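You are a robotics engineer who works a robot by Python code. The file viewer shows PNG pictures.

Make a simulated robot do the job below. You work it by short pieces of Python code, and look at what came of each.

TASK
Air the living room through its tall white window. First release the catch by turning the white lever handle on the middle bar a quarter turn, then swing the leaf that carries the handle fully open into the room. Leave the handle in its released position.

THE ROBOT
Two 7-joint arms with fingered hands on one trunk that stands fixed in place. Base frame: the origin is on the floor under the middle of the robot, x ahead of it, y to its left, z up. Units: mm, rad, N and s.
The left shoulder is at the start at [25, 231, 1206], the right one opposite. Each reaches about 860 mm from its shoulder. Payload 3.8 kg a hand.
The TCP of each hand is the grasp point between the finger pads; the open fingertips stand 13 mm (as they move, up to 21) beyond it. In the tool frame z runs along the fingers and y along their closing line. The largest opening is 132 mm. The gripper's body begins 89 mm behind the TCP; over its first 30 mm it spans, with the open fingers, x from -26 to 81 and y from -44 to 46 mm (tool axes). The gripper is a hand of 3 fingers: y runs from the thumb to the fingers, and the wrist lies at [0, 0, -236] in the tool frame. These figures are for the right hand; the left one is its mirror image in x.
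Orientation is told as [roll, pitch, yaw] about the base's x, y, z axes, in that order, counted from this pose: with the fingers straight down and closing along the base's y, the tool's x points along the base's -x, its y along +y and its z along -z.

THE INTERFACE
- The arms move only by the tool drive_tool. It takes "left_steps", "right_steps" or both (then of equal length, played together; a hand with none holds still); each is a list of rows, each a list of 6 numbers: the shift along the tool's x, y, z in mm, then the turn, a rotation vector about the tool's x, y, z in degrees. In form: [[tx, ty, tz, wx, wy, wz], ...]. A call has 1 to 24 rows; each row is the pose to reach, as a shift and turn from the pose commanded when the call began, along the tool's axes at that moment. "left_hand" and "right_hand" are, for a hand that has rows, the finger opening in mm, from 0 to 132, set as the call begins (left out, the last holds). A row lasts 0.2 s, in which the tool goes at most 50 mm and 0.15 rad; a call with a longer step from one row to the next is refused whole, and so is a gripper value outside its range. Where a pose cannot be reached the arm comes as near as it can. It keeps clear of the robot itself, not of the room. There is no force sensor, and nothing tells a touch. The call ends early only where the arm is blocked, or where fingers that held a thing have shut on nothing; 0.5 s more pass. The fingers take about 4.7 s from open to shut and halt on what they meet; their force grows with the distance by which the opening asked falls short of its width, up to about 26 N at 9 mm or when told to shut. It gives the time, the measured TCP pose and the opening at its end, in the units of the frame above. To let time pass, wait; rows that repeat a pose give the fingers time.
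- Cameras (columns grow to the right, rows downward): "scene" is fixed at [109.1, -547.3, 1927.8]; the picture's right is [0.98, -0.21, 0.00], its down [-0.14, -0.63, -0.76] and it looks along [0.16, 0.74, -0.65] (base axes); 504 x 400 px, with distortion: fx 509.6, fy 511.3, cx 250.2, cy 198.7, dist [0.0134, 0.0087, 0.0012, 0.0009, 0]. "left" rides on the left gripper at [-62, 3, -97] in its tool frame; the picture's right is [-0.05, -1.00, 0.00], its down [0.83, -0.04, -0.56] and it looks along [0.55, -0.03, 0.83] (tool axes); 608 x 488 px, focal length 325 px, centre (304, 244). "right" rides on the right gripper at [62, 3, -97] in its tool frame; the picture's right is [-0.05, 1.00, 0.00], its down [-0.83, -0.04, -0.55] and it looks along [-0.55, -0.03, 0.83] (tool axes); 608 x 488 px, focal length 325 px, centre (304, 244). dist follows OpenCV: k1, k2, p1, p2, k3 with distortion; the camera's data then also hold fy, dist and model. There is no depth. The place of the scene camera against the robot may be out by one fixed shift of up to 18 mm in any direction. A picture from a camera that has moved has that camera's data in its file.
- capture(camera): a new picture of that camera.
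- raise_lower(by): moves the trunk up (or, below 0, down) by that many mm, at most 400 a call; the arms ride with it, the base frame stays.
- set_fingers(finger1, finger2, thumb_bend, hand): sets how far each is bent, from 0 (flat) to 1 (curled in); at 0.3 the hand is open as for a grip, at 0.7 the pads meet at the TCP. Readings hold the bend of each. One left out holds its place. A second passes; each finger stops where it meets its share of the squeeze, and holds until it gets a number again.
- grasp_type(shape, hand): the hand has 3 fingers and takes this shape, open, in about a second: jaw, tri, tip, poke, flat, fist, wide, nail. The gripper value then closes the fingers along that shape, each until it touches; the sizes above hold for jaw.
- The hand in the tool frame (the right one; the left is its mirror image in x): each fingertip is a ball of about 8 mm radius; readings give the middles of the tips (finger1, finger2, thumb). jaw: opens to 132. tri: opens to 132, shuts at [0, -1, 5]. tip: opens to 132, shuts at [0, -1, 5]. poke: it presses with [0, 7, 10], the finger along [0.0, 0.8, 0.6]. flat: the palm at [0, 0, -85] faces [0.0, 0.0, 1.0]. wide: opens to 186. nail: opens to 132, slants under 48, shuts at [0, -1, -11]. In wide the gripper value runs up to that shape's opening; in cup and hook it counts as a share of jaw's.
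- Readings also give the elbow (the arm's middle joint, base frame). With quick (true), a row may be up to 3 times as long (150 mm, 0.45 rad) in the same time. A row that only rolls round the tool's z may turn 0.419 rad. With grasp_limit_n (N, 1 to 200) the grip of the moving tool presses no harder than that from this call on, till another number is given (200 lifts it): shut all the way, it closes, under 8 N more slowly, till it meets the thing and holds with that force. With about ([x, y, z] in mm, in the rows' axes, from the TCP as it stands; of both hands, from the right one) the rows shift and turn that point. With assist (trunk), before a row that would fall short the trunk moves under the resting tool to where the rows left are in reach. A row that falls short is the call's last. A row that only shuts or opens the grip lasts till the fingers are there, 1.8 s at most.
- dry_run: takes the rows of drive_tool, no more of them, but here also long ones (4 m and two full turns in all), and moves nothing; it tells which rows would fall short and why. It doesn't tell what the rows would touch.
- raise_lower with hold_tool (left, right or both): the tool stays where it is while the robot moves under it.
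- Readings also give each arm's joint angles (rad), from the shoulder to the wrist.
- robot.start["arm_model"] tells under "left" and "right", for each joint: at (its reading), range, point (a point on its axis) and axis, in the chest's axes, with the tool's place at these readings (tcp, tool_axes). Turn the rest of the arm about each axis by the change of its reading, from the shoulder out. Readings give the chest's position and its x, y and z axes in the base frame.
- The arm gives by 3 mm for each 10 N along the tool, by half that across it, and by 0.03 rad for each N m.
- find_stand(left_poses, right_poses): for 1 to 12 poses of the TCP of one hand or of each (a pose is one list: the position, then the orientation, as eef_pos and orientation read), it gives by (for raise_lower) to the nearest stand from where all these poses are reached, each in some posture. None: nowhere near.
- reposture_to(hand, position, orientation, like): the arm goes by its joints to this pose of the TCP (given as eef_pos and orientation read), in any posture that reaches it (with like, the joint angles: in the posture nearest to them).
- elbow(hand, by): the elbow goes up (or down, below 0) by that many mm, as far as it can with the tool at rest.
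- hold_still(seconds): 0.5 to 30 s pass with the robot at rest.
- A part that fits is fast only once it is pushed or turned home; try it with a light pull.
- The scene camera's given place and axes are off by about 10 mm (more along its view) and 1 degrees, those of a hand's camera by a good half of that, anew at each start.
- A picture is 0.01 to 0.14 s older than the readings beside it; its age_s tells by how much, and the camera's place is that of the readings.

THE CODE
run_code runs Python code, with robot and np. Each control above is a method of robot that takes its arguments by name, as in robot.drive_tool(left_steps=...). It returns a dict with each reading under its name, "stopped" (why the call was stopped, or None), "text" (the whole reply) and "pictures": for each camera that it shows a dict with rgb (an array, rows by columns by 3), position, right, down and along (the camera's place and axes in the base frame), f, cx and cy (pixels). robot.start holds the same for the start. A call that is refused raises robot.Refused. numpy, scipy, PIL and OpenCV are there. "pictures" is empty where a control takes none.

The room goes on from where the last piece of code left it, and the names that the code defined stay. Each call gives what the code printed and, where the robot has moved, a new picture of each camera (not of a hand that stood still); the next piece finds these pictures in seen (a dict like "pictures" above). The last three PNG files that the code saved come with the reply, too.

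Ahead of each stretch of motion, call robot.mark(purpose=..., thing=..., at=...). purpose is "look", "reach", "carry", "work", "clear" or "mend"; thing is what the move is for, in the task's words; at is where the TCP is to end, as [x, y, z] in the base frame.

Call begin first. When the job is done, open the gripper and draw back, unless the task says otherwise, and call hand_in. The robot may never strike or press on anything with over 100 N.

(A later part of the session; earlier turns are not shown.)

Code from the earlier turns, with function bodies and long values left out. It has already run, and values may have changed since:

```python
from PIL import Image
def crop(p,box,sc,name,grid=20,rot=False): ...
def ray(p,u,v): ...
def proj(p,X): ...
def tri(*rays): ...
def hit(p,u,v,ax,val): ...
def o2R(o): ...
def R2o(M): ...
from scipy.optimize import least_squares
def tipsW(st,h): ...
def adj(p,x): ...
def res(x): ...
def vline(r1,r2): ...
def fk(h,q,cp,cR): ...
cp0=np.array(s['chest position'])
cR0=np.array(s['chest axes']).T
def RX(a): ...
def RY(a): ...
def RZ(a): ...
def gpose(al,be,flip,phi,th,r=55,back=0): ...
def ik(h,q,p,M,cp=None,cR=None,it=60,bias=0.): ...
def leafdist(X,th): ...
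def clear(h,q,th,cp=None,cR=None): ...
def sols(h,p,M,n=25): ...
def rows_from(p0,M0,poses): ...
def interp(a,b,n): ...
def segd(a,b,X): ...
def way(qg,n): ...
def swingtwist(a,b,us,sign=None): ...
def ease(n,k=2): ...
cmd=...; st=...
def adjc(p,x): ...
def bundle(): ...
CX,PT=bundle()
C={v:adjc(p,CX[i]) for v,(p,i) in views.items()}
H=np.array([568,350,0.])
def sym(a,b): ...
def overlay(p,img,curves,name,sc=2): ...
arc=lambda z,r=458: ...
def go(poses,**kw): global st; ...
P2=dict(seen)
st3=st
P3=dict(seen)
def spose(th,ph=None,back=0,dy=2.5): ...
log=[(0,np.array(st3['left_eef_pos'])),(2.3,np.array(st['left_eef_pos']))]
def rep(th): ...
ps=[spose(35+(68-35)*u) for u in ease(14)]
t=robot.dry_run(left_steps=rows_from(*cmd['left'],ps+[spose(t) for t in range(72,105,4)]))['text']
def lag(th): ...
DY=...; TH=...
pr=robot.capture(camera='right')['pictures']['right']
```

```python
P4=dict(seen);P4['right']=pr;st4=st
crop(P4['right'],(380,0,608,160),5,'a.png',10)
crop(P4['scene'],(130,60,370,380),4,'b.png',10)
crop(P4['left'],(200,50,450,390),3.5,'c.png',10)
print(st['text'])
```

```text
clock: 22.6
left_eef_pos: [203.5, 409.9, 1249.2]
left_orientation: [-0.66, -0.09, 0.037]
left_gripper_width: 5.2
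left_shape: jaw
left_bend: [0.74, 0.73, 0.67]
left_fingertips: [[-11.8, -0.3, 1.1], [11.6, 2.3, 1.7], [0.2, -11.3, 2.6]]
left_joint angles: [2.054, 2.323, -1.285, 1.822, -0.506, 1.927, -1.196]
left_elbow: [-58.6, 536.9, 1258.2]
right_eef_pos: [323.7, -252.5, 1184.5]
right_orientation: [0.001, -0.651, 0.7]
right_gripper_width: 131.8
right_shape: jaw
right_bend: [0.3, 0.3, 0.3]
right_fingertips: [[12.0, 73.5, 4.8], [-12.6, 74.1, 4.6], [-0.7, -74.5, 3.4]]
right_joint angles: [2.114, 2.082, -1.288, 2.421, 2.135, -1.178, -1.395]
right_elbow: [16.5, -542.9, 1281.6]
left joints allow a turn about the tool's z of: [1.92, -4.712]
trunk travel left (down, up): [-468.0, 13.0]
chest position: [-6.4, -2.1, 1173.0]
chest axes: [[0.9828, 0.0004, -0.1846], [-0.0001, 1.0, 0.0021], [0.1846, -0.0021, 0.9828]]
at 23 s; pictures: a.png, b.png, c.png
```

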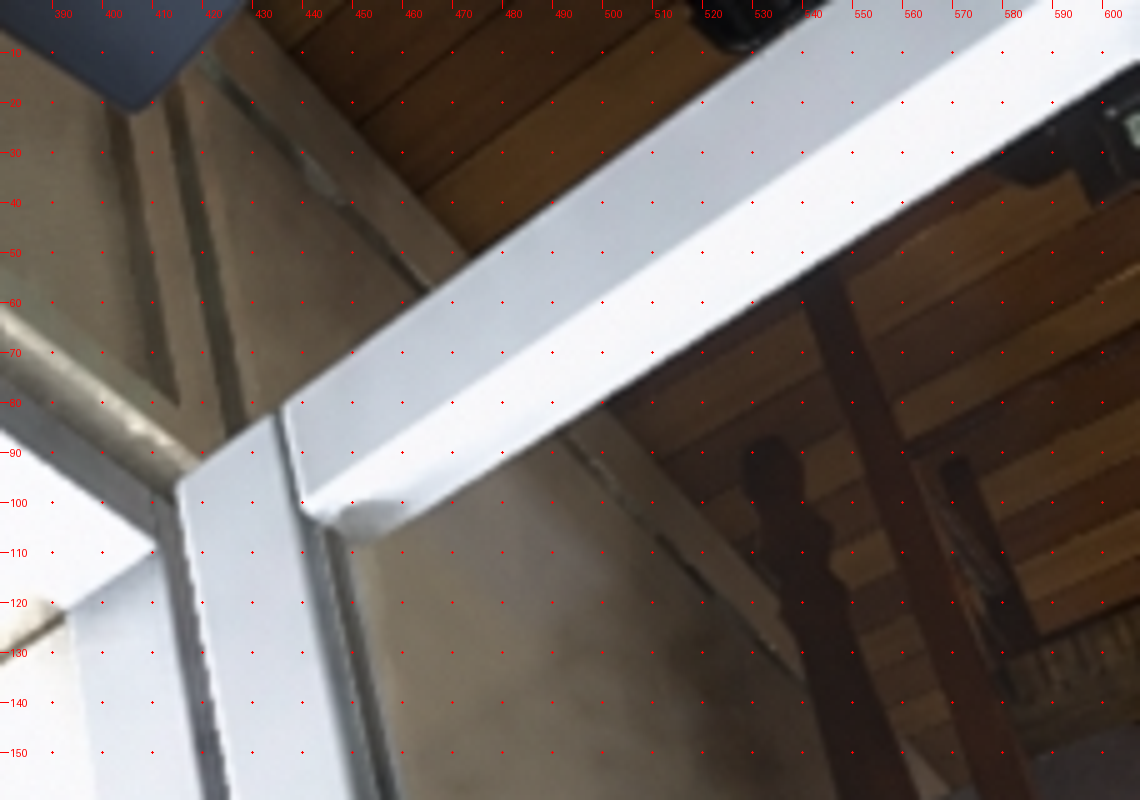

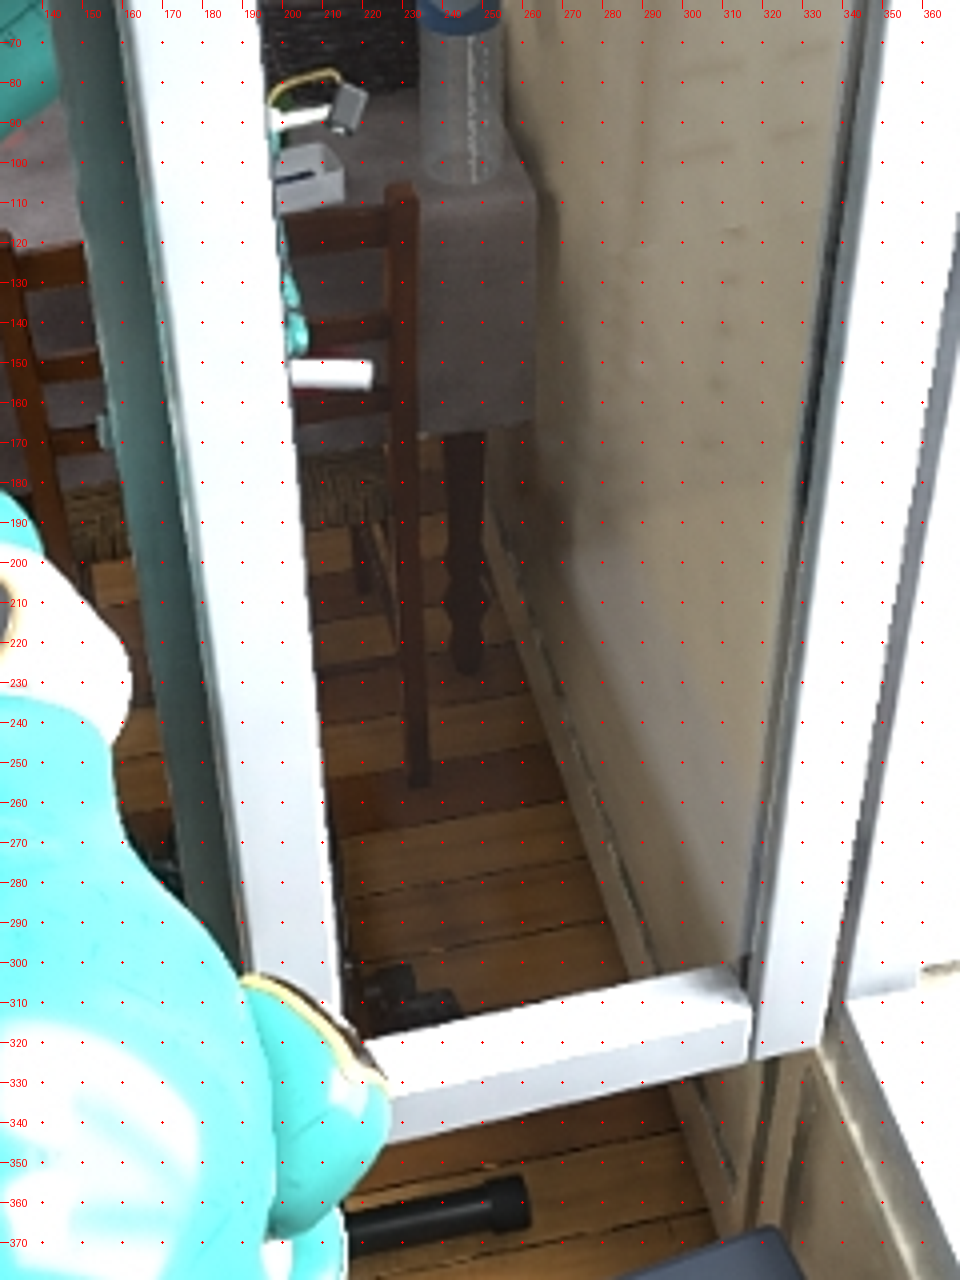

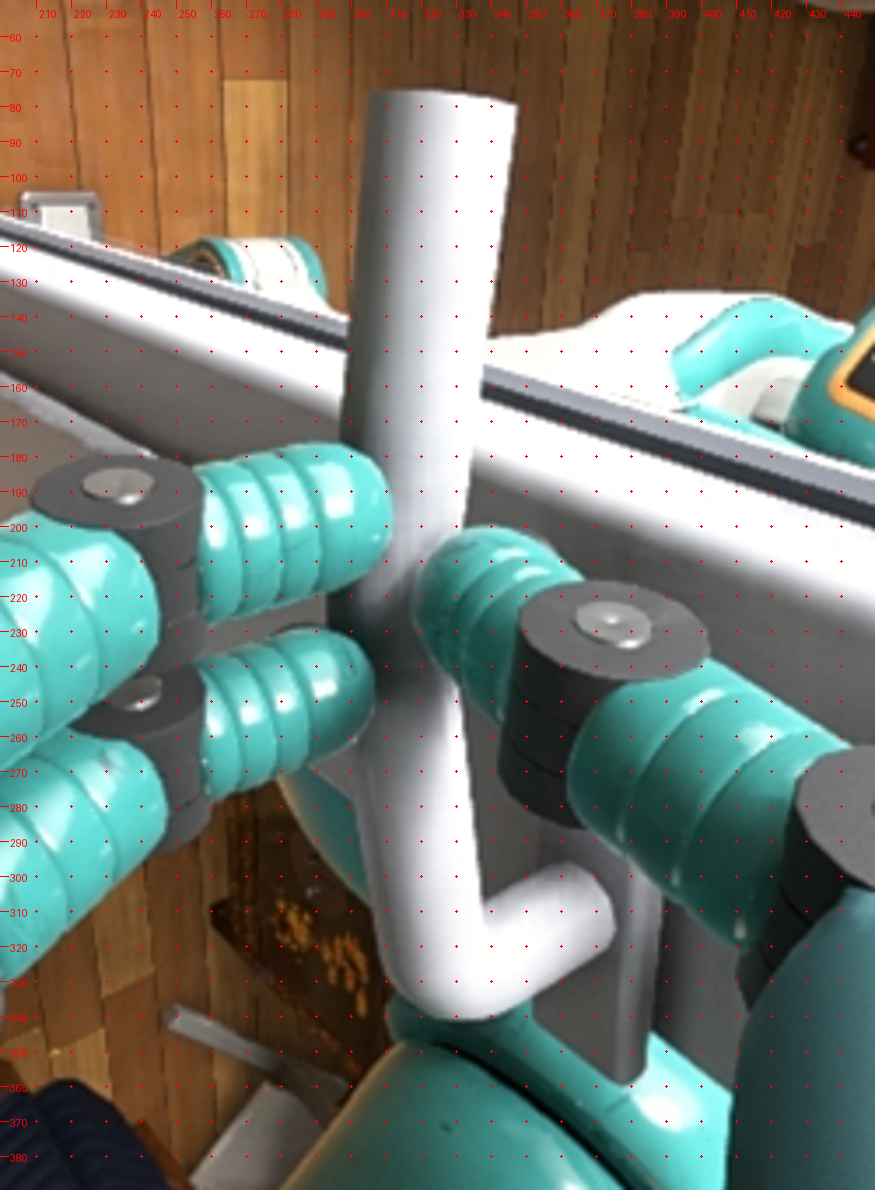

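```python
def leafpt(X,th,ph=None,Hh=None):
    Hh=H if Hh is None else Hh
    X=np.array(X,float)
    if ph is not None: X=PT['neck']+RX(ph)@(X-PT['neck'])
    return Hh+RZ(-th)@(X-Hh)
def fitL(p,obs,x0):
    c=adjc(p,CX[2])
    f=least_squares(lambda x:np.concatenate([proj(c,leafpt(PT[k],x[0],x[1])+RZ(-x[0])@[0,x[2],x[3]])-uv for k,uv in obs.items()]+[[x[3]/1.0]]),list(x0)+[0,0])
    return f.x.round(2),f.fun.round(1)
print('grip',fitL(P2['left'],{'tip':(326,72),'neck':(342,324),'ptL':(359,378)},(0,0)))
print('turned',fitL(P3['left'],{'tip':(324.5,72),'neck':(343,327),'ptL':(360,381)},(0,90)))
print('now',fitL(P4['left'],{'tip':(326,78),'neck':(361,308),'ptL':(378,358)},(90,90)))
cR_=adjc(P4['right'],CX[1]);cS=C['S']
def ang(c,a,b,z=640):
    A,B=hit(c,*a,2,z),hit(c,*b,2,z);d=B-A;return round(np.degrees(np.arctan2(-d[0],-d[1])),1),A.round(),B.round()
print('rail now',ang(cR_,(436,80),(546,0)),ang(cR_,(440,100.5),(588,0)),ang(cR_,(460,105),(607,11.5)),ang(cS,(333,321.5),(227,345)),ang(cS,(310,300.5),(220,319.5)))
print('rail shut',ang(C['R1'],(408,114),(313,47.5)),ang(C['R0'],(485,165),(362,170)))
for ph in(90,85,80): print(ph,[proj(cS,leafpt(PT['tip'],th,ph)).round(1) for th in(88,90)])
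```

```text
grip (array([ 0.01, -0.31,  0.09,  0.12]), array([-0.7,  0. ,  5.3, -0.8, -4.4,  0.8,  0.1]))
turned (array([ 0.11, 89.52,  1.87,  0.1 ]), array([-0.6,  0.2,  5.1, -1.5, -4.2,  1.2,  0.1]))
now (array([88.56, 85.71, -0.27,  0.67]), array([-0.4,  0.4,  3. , -1.9, -2.7,  1.3,  0.7]))
rail now (np.float64(88.5), array([490., 288., 640.]), array([274., 282., 640.])) (np.float64(87.8), array([519., 354., 640.]), array([227., 343., 640.])) (np.float64(87.7), array([497., 410., 640.]), array([211., 398., 640.])) (np.float64(88.5), array([546., 291., 640.]), array([223., 282., 640.])) (np.float64(88.6), array([503., 379., 640.]), array([219., 373., 640.]))
rail shut (np.float64(-0.2), array([595., 328., 640.]), array([596.,   8., 640.])) (np.float64(0.1), array([586., 301., 640.]), array([585.,  -9., 640.]))
90 [array([222.8, 148.8]), array([222.6, 146. ])]
85 [array([222.8, 152.7]), array([222.6, 149.8])]
80 [array([222.4, 156.5]), array([222.2, 153.6])]
at 23 s; pictures: none, as the robot has not moved
```

```python
cpt=robot.capture(camera='left');print(cpt['text'])
pl=cpt['pictures']['left'];print(pl['position'],P4['left']['position'],pl['along'],P4['left']['along'])
M=o2R(st4['left_orientation']);p=np.array(st4['left_eef_pos'])
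print('cam in tool',M.T@(pl['position']-p),o2R(st3['left_orientation']).T@(P3['left']['position']-st3['left_eef_pos']))
for z,x in((1190.5,509.5),(1178.5,509),(1166.5,510.7)):
    print('lever in tool',M.T@(leafpt([x,-79.1,z],88.5,86.1)-p))
print(np.abs(pl['rgb'].astype(float)-P4['left']['rgb']).mean())
print(cmd['left'][0],robot.dry_run(left_steps=[[0,0,0,0,0,0]])['text'],[ (cmd['left'][0]+cmd['left'][1]@t).round(1) for t in st4['left_fingertips']])
```

```text
taken
[ 257.7  479.7 1329.2] [ 257.7  479.7 1329.2] [-0.477 -0.552 -0.684] [-0.477 -0.552 -0.684]
cam in tool [ -63.706    7.796 -100.452] [-61.38    3.493 -96.642]
lever in tool [14.893 -4.061 12.33 ]
lever in tool [ 3.038 -2.61  13.595]
lever in tool [-8.793 -2.899 16.208]
1.7930642436008053
[ 205.459  414.837 1244.634] every row is in reach
left fingertips at the last pose, as now bent (base frame): [[217.0, 414.0, 1246.0], [193.0, 414.0, 1244.0], [205.0, 410.0, 1248.0]] [array([ 217.3,  414.4, 1245. ]), array([ 194.1,  415.2, 1240.9]), array([ 205.2,  404.3, 1249.5])]
at 23 s; pictures: scene
```

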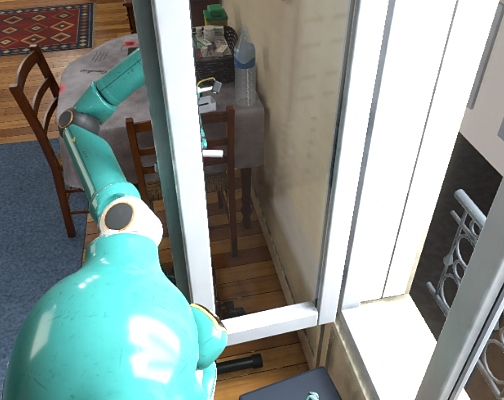

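```python
g=spose(88.4,ph=86,dy=0.5)
b=spose(88.4,ph=86,dy=0.5,back=19)
robot.mark(purpose='mend',thing='white lever handle',at=[float(v) for v in g[0]])
up=(cmd['left'][0]+[0,1,6],cmd['left'][1])
go([up]+interp(up,b,4)+interp(b,g,3),left_hand=30)
```

```text
stopped None pos [ 201.   397.3 1238.4] err [-1.3 -1.  -0.6] rot err [-0.03 -0.17 -0.32] w 30.4 q [2.014, 2.325, -1.276, 1.874, -0.48, 1.901, -1.107] elbow [-58.4, 536.9, 1261.8] tips [[-12.2, 23.4, 4.8], [12.1, 22.9, 4.7], [-0.3, -24.2, 4.2]] chest [-5.6, -0.7, 1172.1]
at 25 s; pictures: scene, left
```

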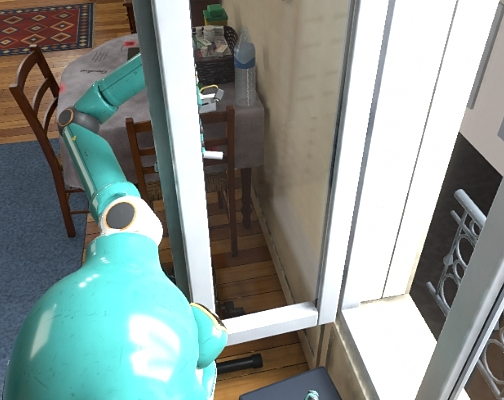

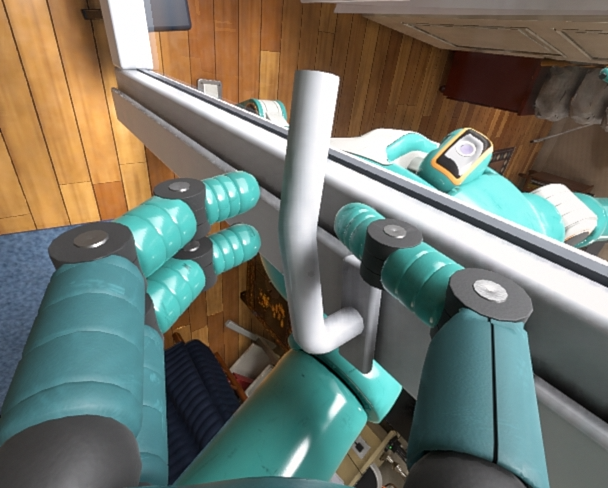

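```python
print(fitL(seen['left'],{'tip':(318,72),'neck':(349,322),'ptL':(367,371)},(90,90)))
robot.mark(purpose='mend',thing='white lever handle and its leaf',at=[float(v) for v in spose(90.6,dy=0.5)[0]])
go([spose(88.3,ph=85,dy=0.5)],left_hand=0)
go([spose(89,ph=88,dy=0.5),spose(89.9,ph=90.5,dy=0.5),spose(90.6,ph=91,dy=0.5)]);print(lag(90.6))
pr=robot.capture(camera='right')['pictures']['right'];crop(pr,(380,0,608,160),5,'a.png',10)
```

```text
(array([87.59, 82.67, -0.44,  1.04]), array([-0.4,  0.6,  4.1, -4. , -3.8,  2.8,  1. ]))
stopped None pos [ 201.2  397.3 1238.1] err [-0.9 -0.4  0.3] rot err [ 0.21 -0.12  0.26] w 18.3 q [2.007, 2.32, -1.271, 1.873, -0.48, 1.906, -1.089] elbow [-57.3, 535.9, 1261.9] tips [[-12.0, 16.5, 4.1], [12.5, 17.3, 5.3], [0.2, -17.9, 4.1]] chest [-5.5, -0.7, 1172.1]
stopped None pos [ 203.6  413.4 1245.3] err [-0.9  1.1  0.7] rot err [ 0.06 -0.1  -0.25] w 0.8 q [2.035, 2.334, -1.281, 1.827, -0.503, 1.918, -1.208] elbow [-59.3, 536.8, 1258.0] tips [[-12.0, 5.7, 4.7], [11.4, 5.8, 4.7], [-0.2, -8.0, 2.8]] chest [-5.5, -0.6, 1172.1]
[-1.081 -0.934  0.666]
at 27 s; pictures: scene, left, a.png
```

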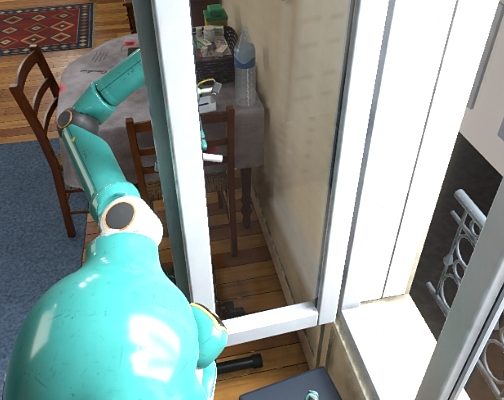

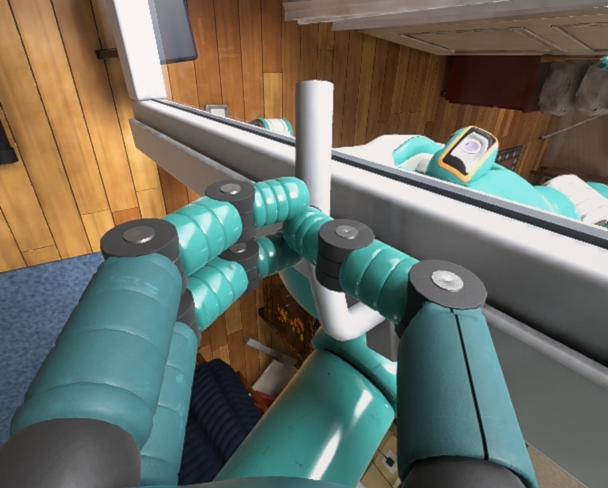

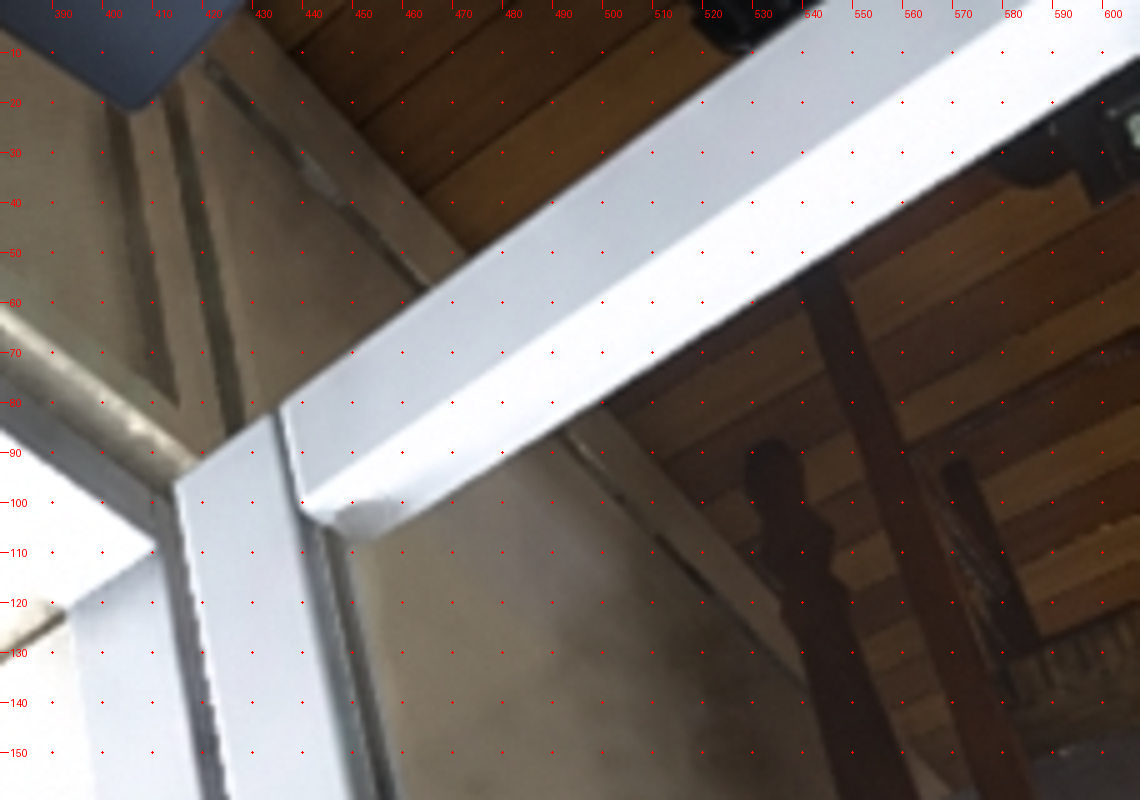

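```python
P5=dict(seen);P5['right']=pr
crop(P5['left'],(200,50,450,390),3.5,'c.png',10)
crop(P5['scene'],(140,120,260,200),8,'b.png',10)
# enlarge the leaf's lower corner in hand pictures: shut, and now
Image.fromarray(np.hstack([P['left']['rgb'][60:160,100:200] for P in(P3,P4,P5)])).resize((1500,500),Image.BICUBIC).save('a.png')
```

```text
at 27 s; pictures: c.png, b.png, a.png
```

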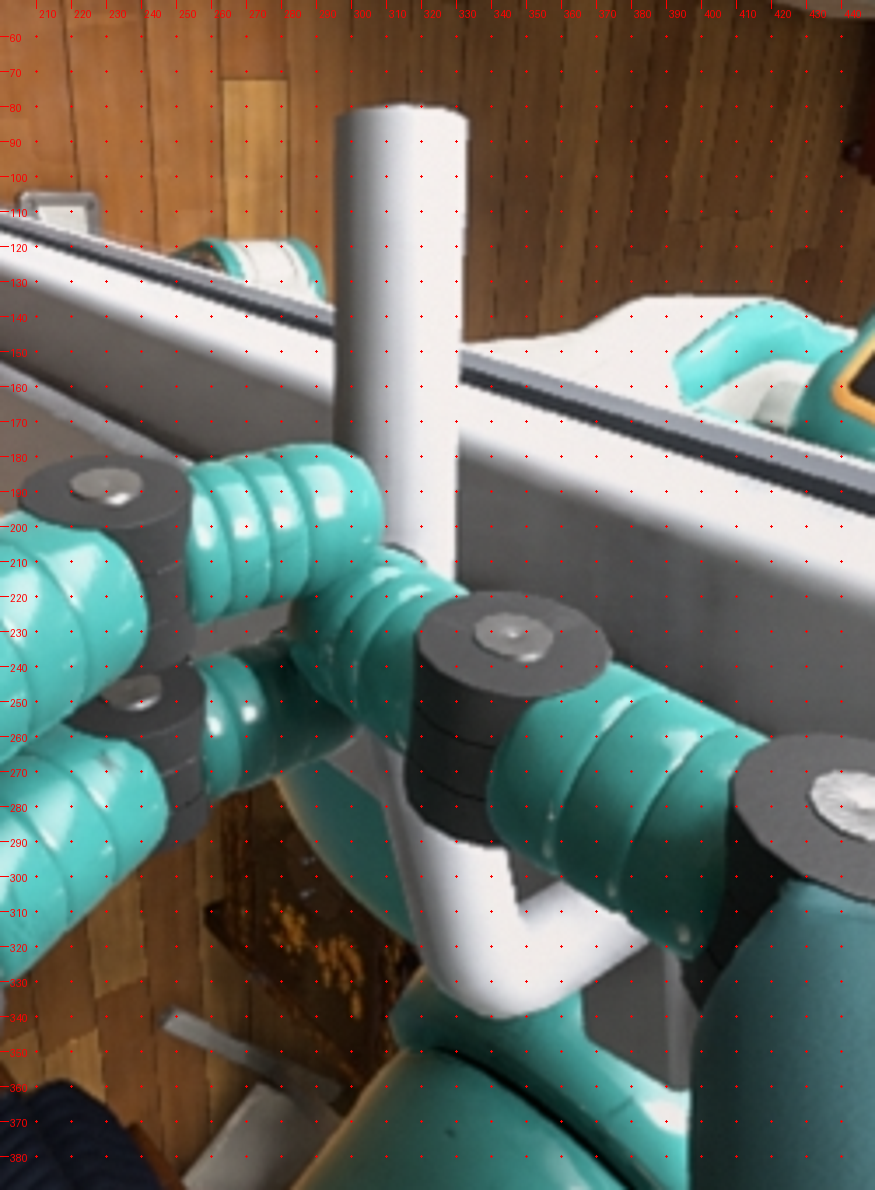

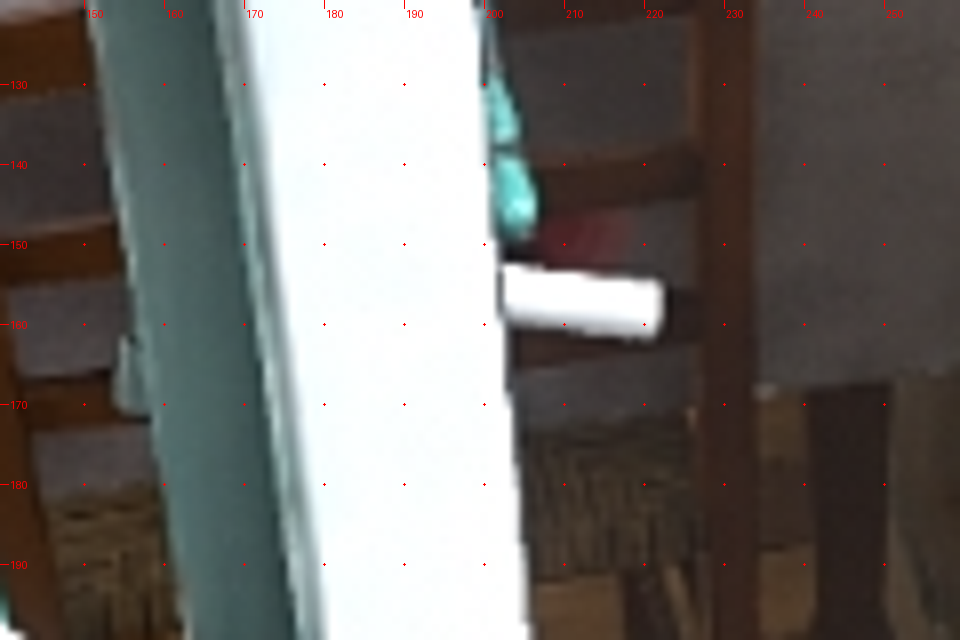

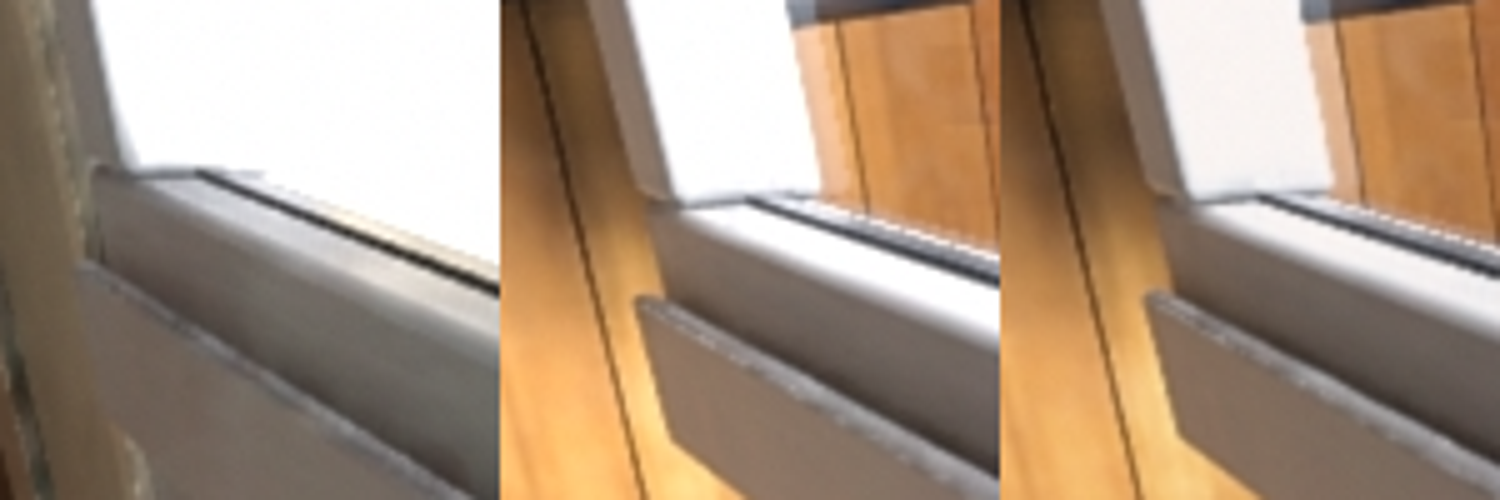

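```python
PT['elb']=np.array([518,-79.6,1241.])
print('turned',fitL(P3['left'],{'tip':(324.5,72),'elb':(311,343)},(0,90)))
print('P4',fitL(P4['left'],{'tip':(326,78),'elb':(333,324)},(90,90)))
print('P5',fitL(P5['left'],{'tip':(314.5,83),'elb':(346,324)},(90,90)))
for ph in(82,80,78,76): print(ph,[proj(cS,leafpt(PT['tip'],th,ph)).round(1) for th in(87,88)])
```

```text
turned (array([-0.17, 88.85,  2.17,  0.08]), array([ 0. ,  0. , -0. , -0. ,  0.1]))
P4 (array([88.29, 84.55,  0.03,  1.68]), array([ 0.1,  0.5, -0.6, -1. ,  1.7]))
P5 (array([87.2 , 77.1 ,  0.34,  2.79]), array([ 0.3,  0.8, -1.2, -1.7,  2.8]))
82 [array([222.7, 156.4]), array([222.6, 154.9])]
80 [array([222.5, 157.9]), array([222.4, 156.5])]
78 [array([222.3, 159.4]), array([222.1, 158. ])]
76 [array([221.9, 160.9]), array([221.8, 159.5])]
at 27 s; pictures: none, as the robot has not moved
```

```python
g=spose(87.5,ph=78,dy=0.8,back=-2)
b=spose(87.5,ph=78,dy=0.8,back=22)
robot.mark(purpose='mend',thing='white lever handle',at=[float(v) for v in g[0]])
go(interp(cmd['left'],b,4)+interp(b,g,3),left_hand=28)
```

```text
stopped None pos [ 199.   390.9 1229.2] err [-1.5 -0.4  0.8] rot err [-0.07 -0.03 -0.33] w 27.5 q [1.943, 2.292, -1.278, 1.881, -0.449, 1.918, -1.033] elbow [-51.1, 535.9, 1271.8] tips [[-11.9, 21.5, 5.3], [11.8, 21.6, 5.2], [0.1, -23.5, 4.2]] chest [-5.6, -0.7, 1172.1]
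at 29 s; pictures: scene, left
```

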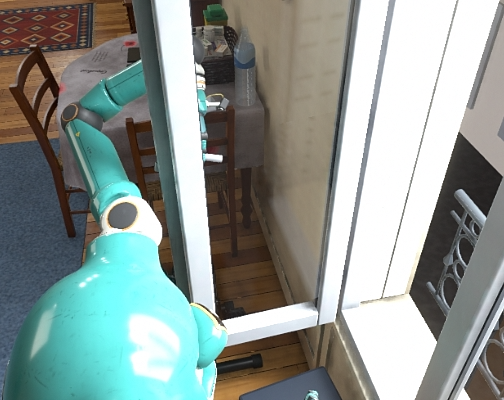

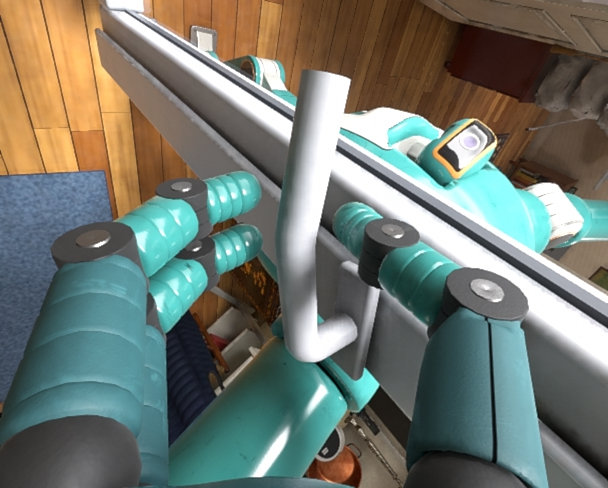

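```python
go([cmd['left']],left_hand=0)
if 7<st['left_gripper_width']<12:
    robot.mark(purpose='mend',thing='white lever handle',at=[float(v) for v in spose(87.5,dy=0.8,back=-2)[0]])
    go([spose(87.5,ph=f,dy=0.8,back=-2) for f in(81,85,89,91)]);print(lag(87.5))
```

```text
stopped None pos [ 199.7  386.  1227.3] err [-0.8 -5.3 -1.1] rot err [-0.16 -0.21 -0.42] w 2.3 q [1.943, 2.292, -1.279, 1.895, -0.447, 1.908, -1.03] elbow [-50.7, 536.2, 1269.8] tips [[-12.0, 3.6, 2.6], [12.0, 2.7, 3.4], [-0.2, -6.1, 2.0]] chest [-5.9, 0.1, 1173.1]
at 30 s; pictures: scene, left
```

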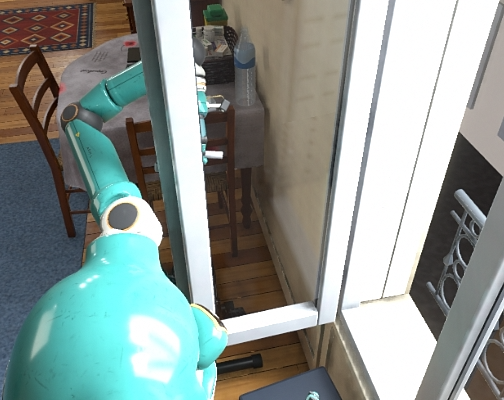

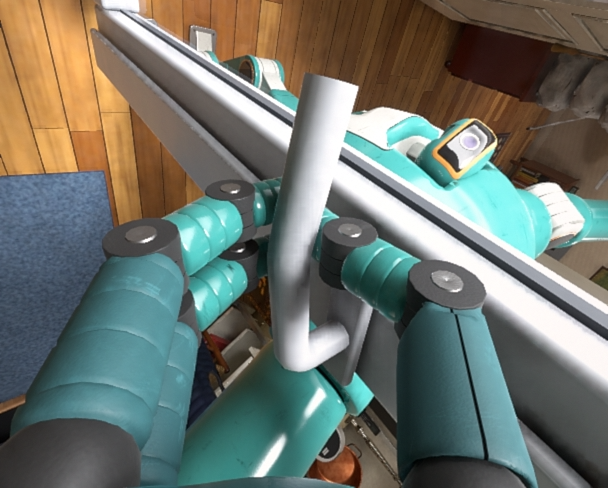

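```python
P6=dict(seen);P6['right']=robot.capture(camera='right')['pictures']['right']
print('P6',fitL(P6['left'],{'tip':(331,79),'elb':(293,352)},(90,90)))
crop(P6['right'],(380,0,608,160),5,'a.png',10)
crop(P6['scene'],(140,120,260,200),8,'b.png',10)
def railangle(P):
    c=adjc(P['right'],CX[1]);g=P['right']['rgb'].astype(float).mean(2);X=[]
    for u in range(470,512,2):
        v0=int(80-(u-436)*80/110);col=g[v0-7:v0+8,u];m=(col[:3].mean()+col[-3:].mean())/2
        i=np.argmax(col>m);v=v0-7+i-1+(m-col[i-1])/(col[i]-col[i-1]);X.append(hit(c,u,v,2,640))
    X=np.array(X);return np.polyval(np.polyfit(X[:,0],X[:,1],1),380).round(1)
def sceneedge(P):
    g=P['scene']['rgb'].astype(float).mean(2);V=[]
    for u in range(232,260):
        col=g[332:352,u];m=(col[:3].mean()+col[-4:-1].mean())/2;i=np.argmax(col<m);V.append(332+i-1+(m-col[i-1])/(col[i]-col[i-1]))
    return hit(cS,245.5,np.mean(V),2,640).round(1)
for P in(P4,P5,P6):print(railangle(P),sceneedge(P))
M=o2R(st['left_orientation']);p=np.array(st['left_eef_pos'])
print('cam in tool',M.T@(P6['left']['position']-p))
```

```text
P6 (array([87.75, 83.78, -1.22, -0.25]), array([ 0. , -0. ,  0.1,  0.1, -0.2]))
284.4 [277.6 282.5 640. ]
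282.6 [277.3 281.3 640. ]
282.3 [277.6 282.6 640. ]
cam in tool [-62.071   1.899 -97.559]
at 30 s; pictures: a.png, b.png
```

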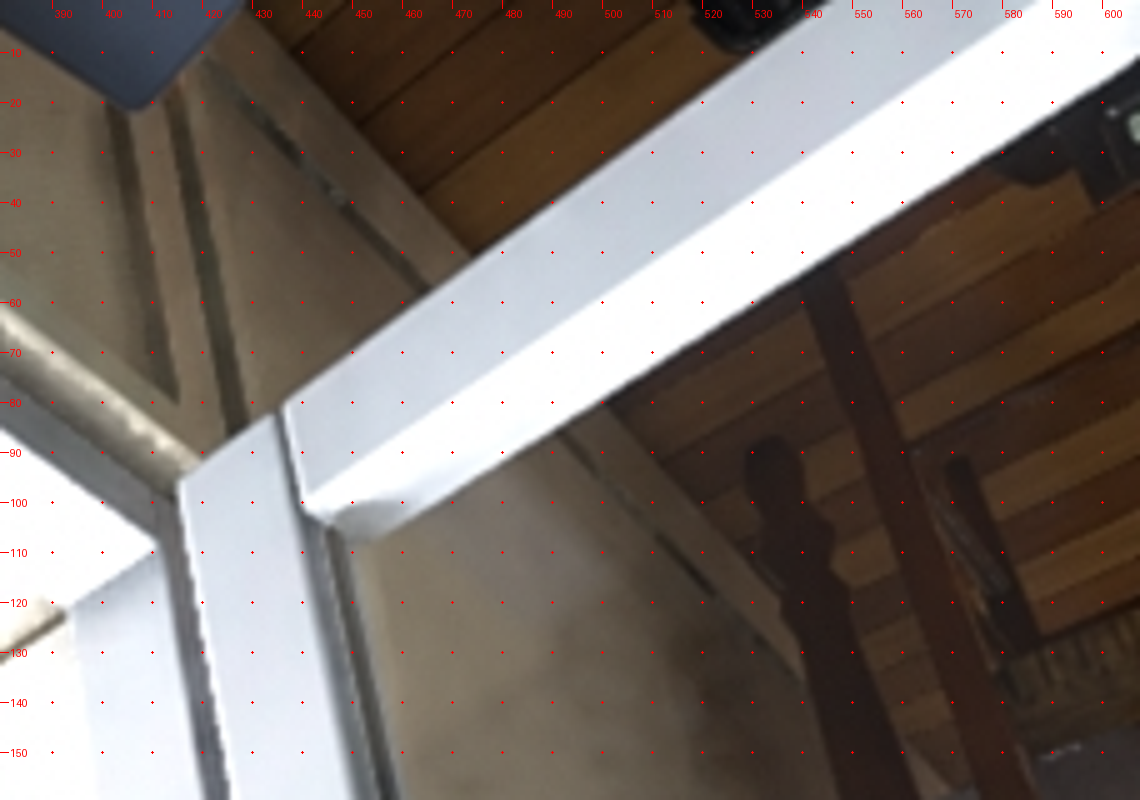

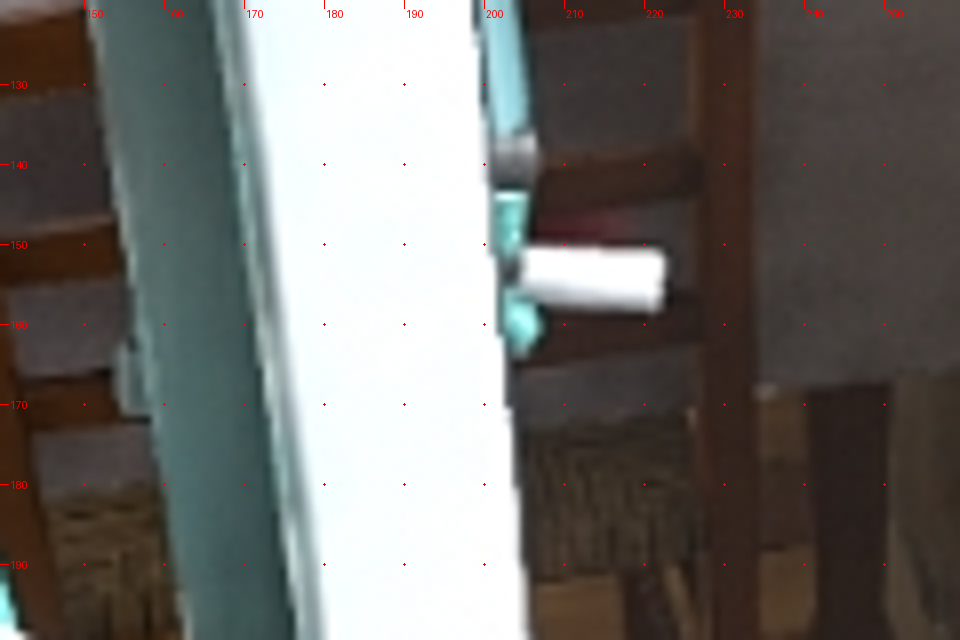

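```python
e=spose(87.15,ph=85.5,dy=0.8,back=-2)
robot.mark(purpose='mend',thing='white lever handle',at=[float(v) for v in e[0]])
go([spose(87.3,ph=81,dy=0.8,back=-2),spose(87.2,ph=84,dy=0.8,back=-2),e]);print(lag(87.15))
```

```text
stopped None pos [ 201.6  385.1 1236.5] err [-0.1 -4.  -0.3] rot err [ 0.31  0.28 -0.2 ] w 0.7 q [2.014, 2.332, -1.271, 1.925, -0.473, 1.866, -1.056] elbow [-61.5, 536.3, 1260.2] tips [[-12.2, 3.8, 3.3], [12.0, 2.7, 3.4], [0.7, -3.9, 1.1]] chest [-5.8, 0.5, 1173.3]
[ 3.999 -0.252 -0.321]
at 31 s; pictures: scene, left
```

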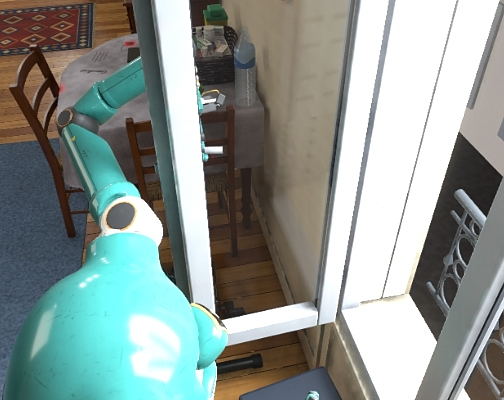

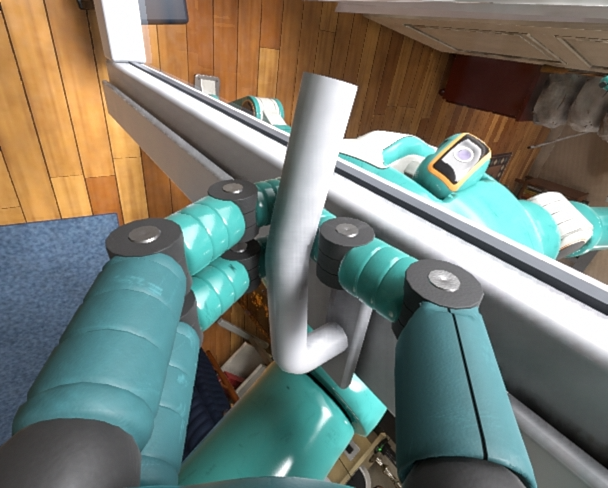

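```python
P7=dict(seen)
print('P7',fitL(P7['left'],{'tip':(330,78),'elb':(293,354)},(90,90)),sceneedge(P7))
crop(P7['scene'],(140,120,260,200),8,'b.png',10)
p,M=cmd['left']
out=[(p-M[:,2]*d+np.array([0,0,0]),M) for d in(8,22,42,62,76,82)]
print(robot.dry_run(left_steps=rows_from(p,M,out))['text'])
q=np.array(st['left_joint angles'])
for ps in out:
    q,e=ik('left',q,*ps);print(q.round(2),round(e,3),fk('left',q,cp0,cR0)[2][3].round())
```

```text
P7 (array([87.62, 90.41, -0.28,  0.62]), array([-0. ,  0.1, -0.1, -0.3,  0.6])) [277.6 282.5 640. ]
every row is in reach
left fingertips at the last pose, as now bent (base frame): [[209.0, 440.0, 1297.0], [185.0, 438.0, 1298.0], [197.0, 435.0, 1303.0]]
[ 2.02  2.32 -1.26  1.88 -0.47  1.9  -1.06] 0.001 [ -60.  535. 1262.]
[ 2.02  2.3  -1.24  1.83 -0.47  1.94 -1.05] 0.0 [ -54.  537. 1265.]
[ 2.02  2.27 -1.2   1.75 -0.47  2.   -1.04] 0.0 [ -46.  538. 1269.]
[ 1.67  2.3  -0.97  1.65 -0.4   2.01 -1.17] 0.0 [ -56.  524. 1301.]
[ 1.4   2.35 -0.83  1.57 -0.33  2.01 -1.3 ] 0.001 [ -62.  508. 1330.]
[ 1.28  2.39 -0.78  1.54 -0.3   2.01 -1.37] 0.0 [ -64.  499. 1345.]
at 31 s; pictures: scene, b.png
```

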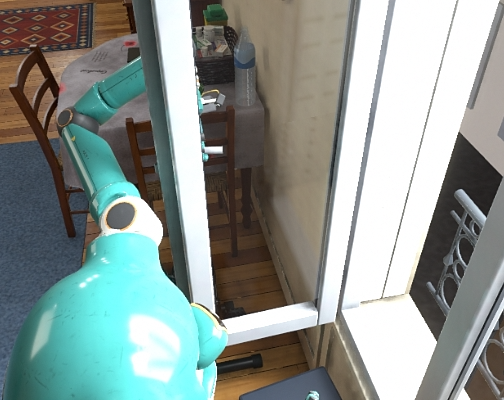

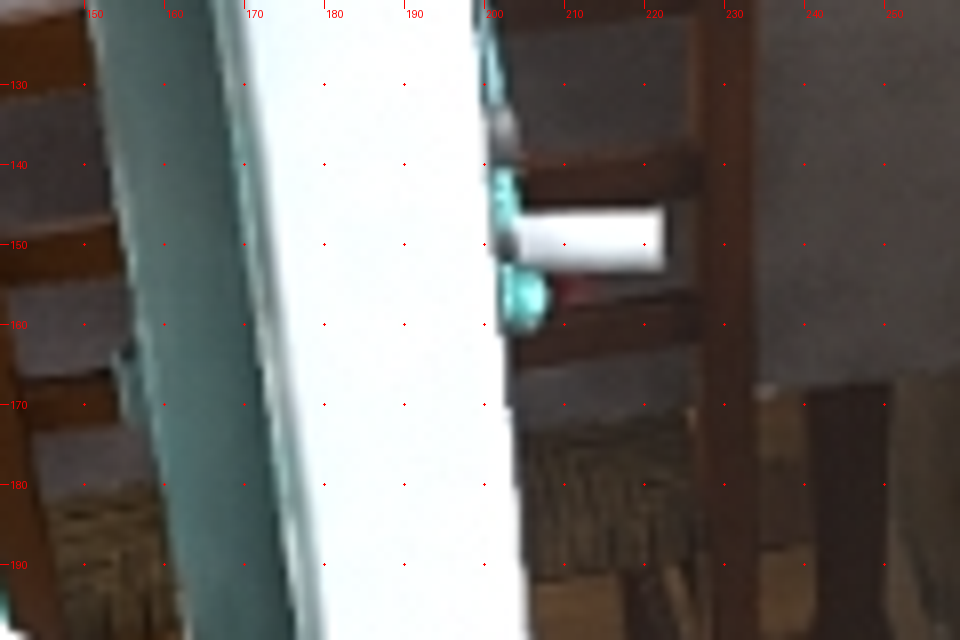

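```python
out=[(p-M[:,2]*d,RZ(a)@M) for d,a in((8,0),(22,0),(42,1),(66,6),(88,11),(103,14),(110,15))]
t=robot.dry_run(left_steps=rows_from(p,M,out))['text'];print(t)
if t.startswith('every'):
    robot.mark(purpose='clear',thing='white lever handle',at=[float(v) for v in out[-1][0]])
    go([cmd['left']],left_hand=36)
    if st['left_gripper_width']>30:
        go(out,left_hand=70)
pr=robot.capture(camera='right')['pictures']['right'];Image.fromarray(pr['rgb']).save('a.png')
```

```text
every row is in reach
left fingertips at the last pose, as now bent (base frame): [[206.0, 461.0, 1320.0], [184.0, 452.0, 1320.0], [197.0, 452.0, 1326.0]]
stopped None pos [ 201.4  387.8 1236. ] err [-0.3 -1.3 -0.8] rot err [ 0.09  0.2  -0.14] w 35.5 q [2.014, 2.332, -1.269, 1.913, -0.475, 1.874, -1.058] elbow [-61.5, 536.3, 1260.2] tips [[-12.3, 25.6, 5.1], [12.5, 26.8, 5.2], [-0.6, -26.7, 3.7]] chest [-5.7, 0.3, 1173.2]
stopped None pos [ 195.5  456.1 1324.1] err [-0.  -0.2  0.4] rot err [ 0.03  0.21 -0.3 ] w 69.8 q [1.482, 2.367, -0.798, 1.492, -0.393, 2.012, -1.058] elbow [-71.6, 508.7, 1324.2] tips [[-12.0, 42.1, 4.3], [12.3, 42.3, 4.8], [0.2, -44.3, 4.4]] chest [-5.2, -0.3, 1171.9]
at 34 s; pictures: scene, left, a.png
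```

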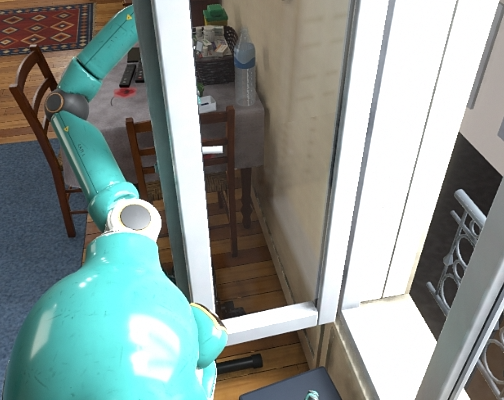

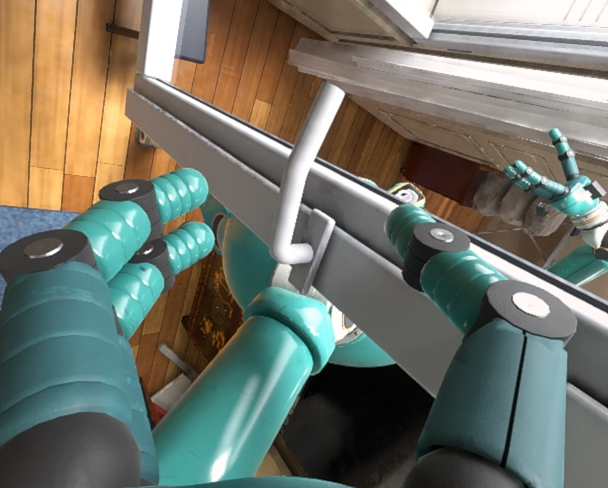

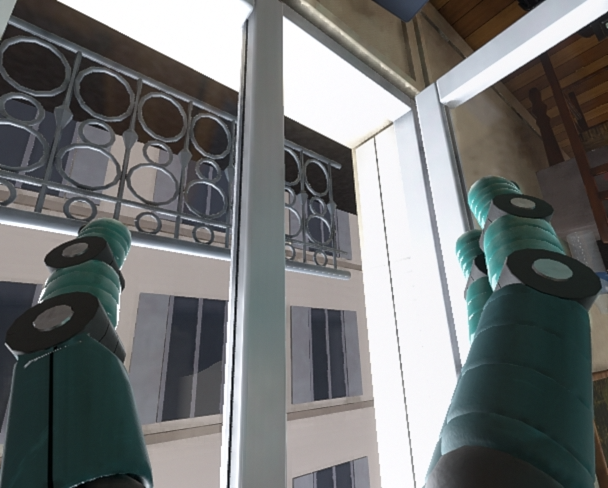

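```python
P8={'scene':robot.capture(camera='scene')['pictures']['scene'],'left':seen['left']}
print(fitL(P8['left'],{'tip':(335,88),'elb':(283,253)},(90,90)),sceneedge(P8),sceneedge(P7))
Image.fromarray(np.hstack([P['scene']['rgb'][120:200,140:260] for P in(P7,P8)])).resize((1440,480),Image.BICUBIC).save('a.png')
```

```text
(array([87.4 , 89.89, -1.12,  0.84]), array([-0.2,  0.7, -0.2, -1.1,  0.8])) [277.6 282.5 640. ] [277.6 282.5 640. ]
at 34 s; pictures: a.png
```

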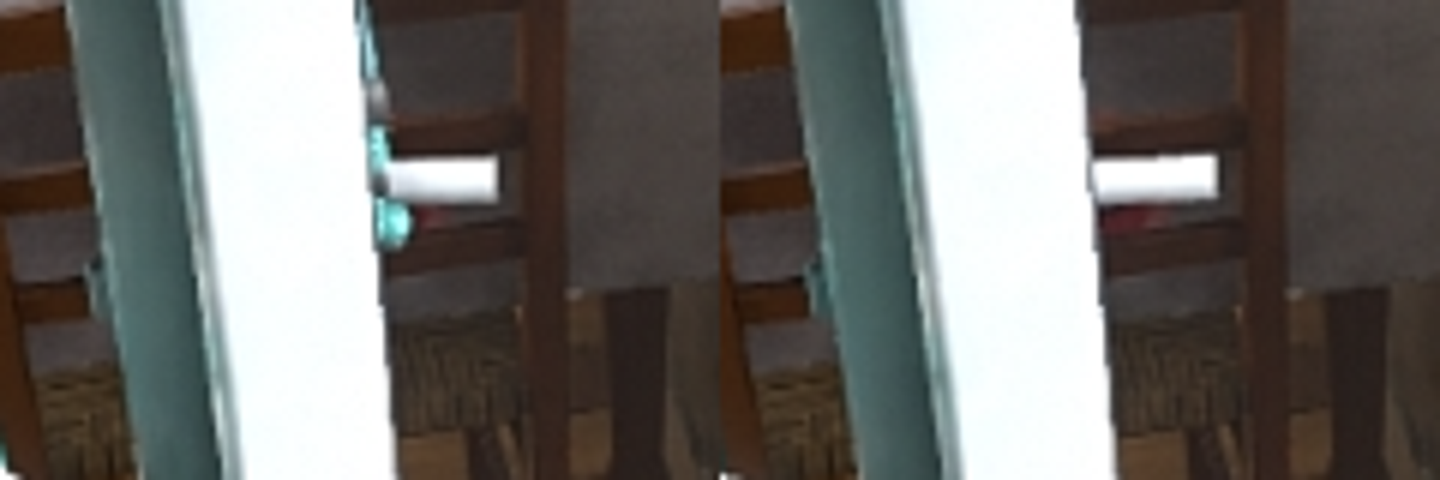

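Request:
hand_in()

```text
Handed in.
```

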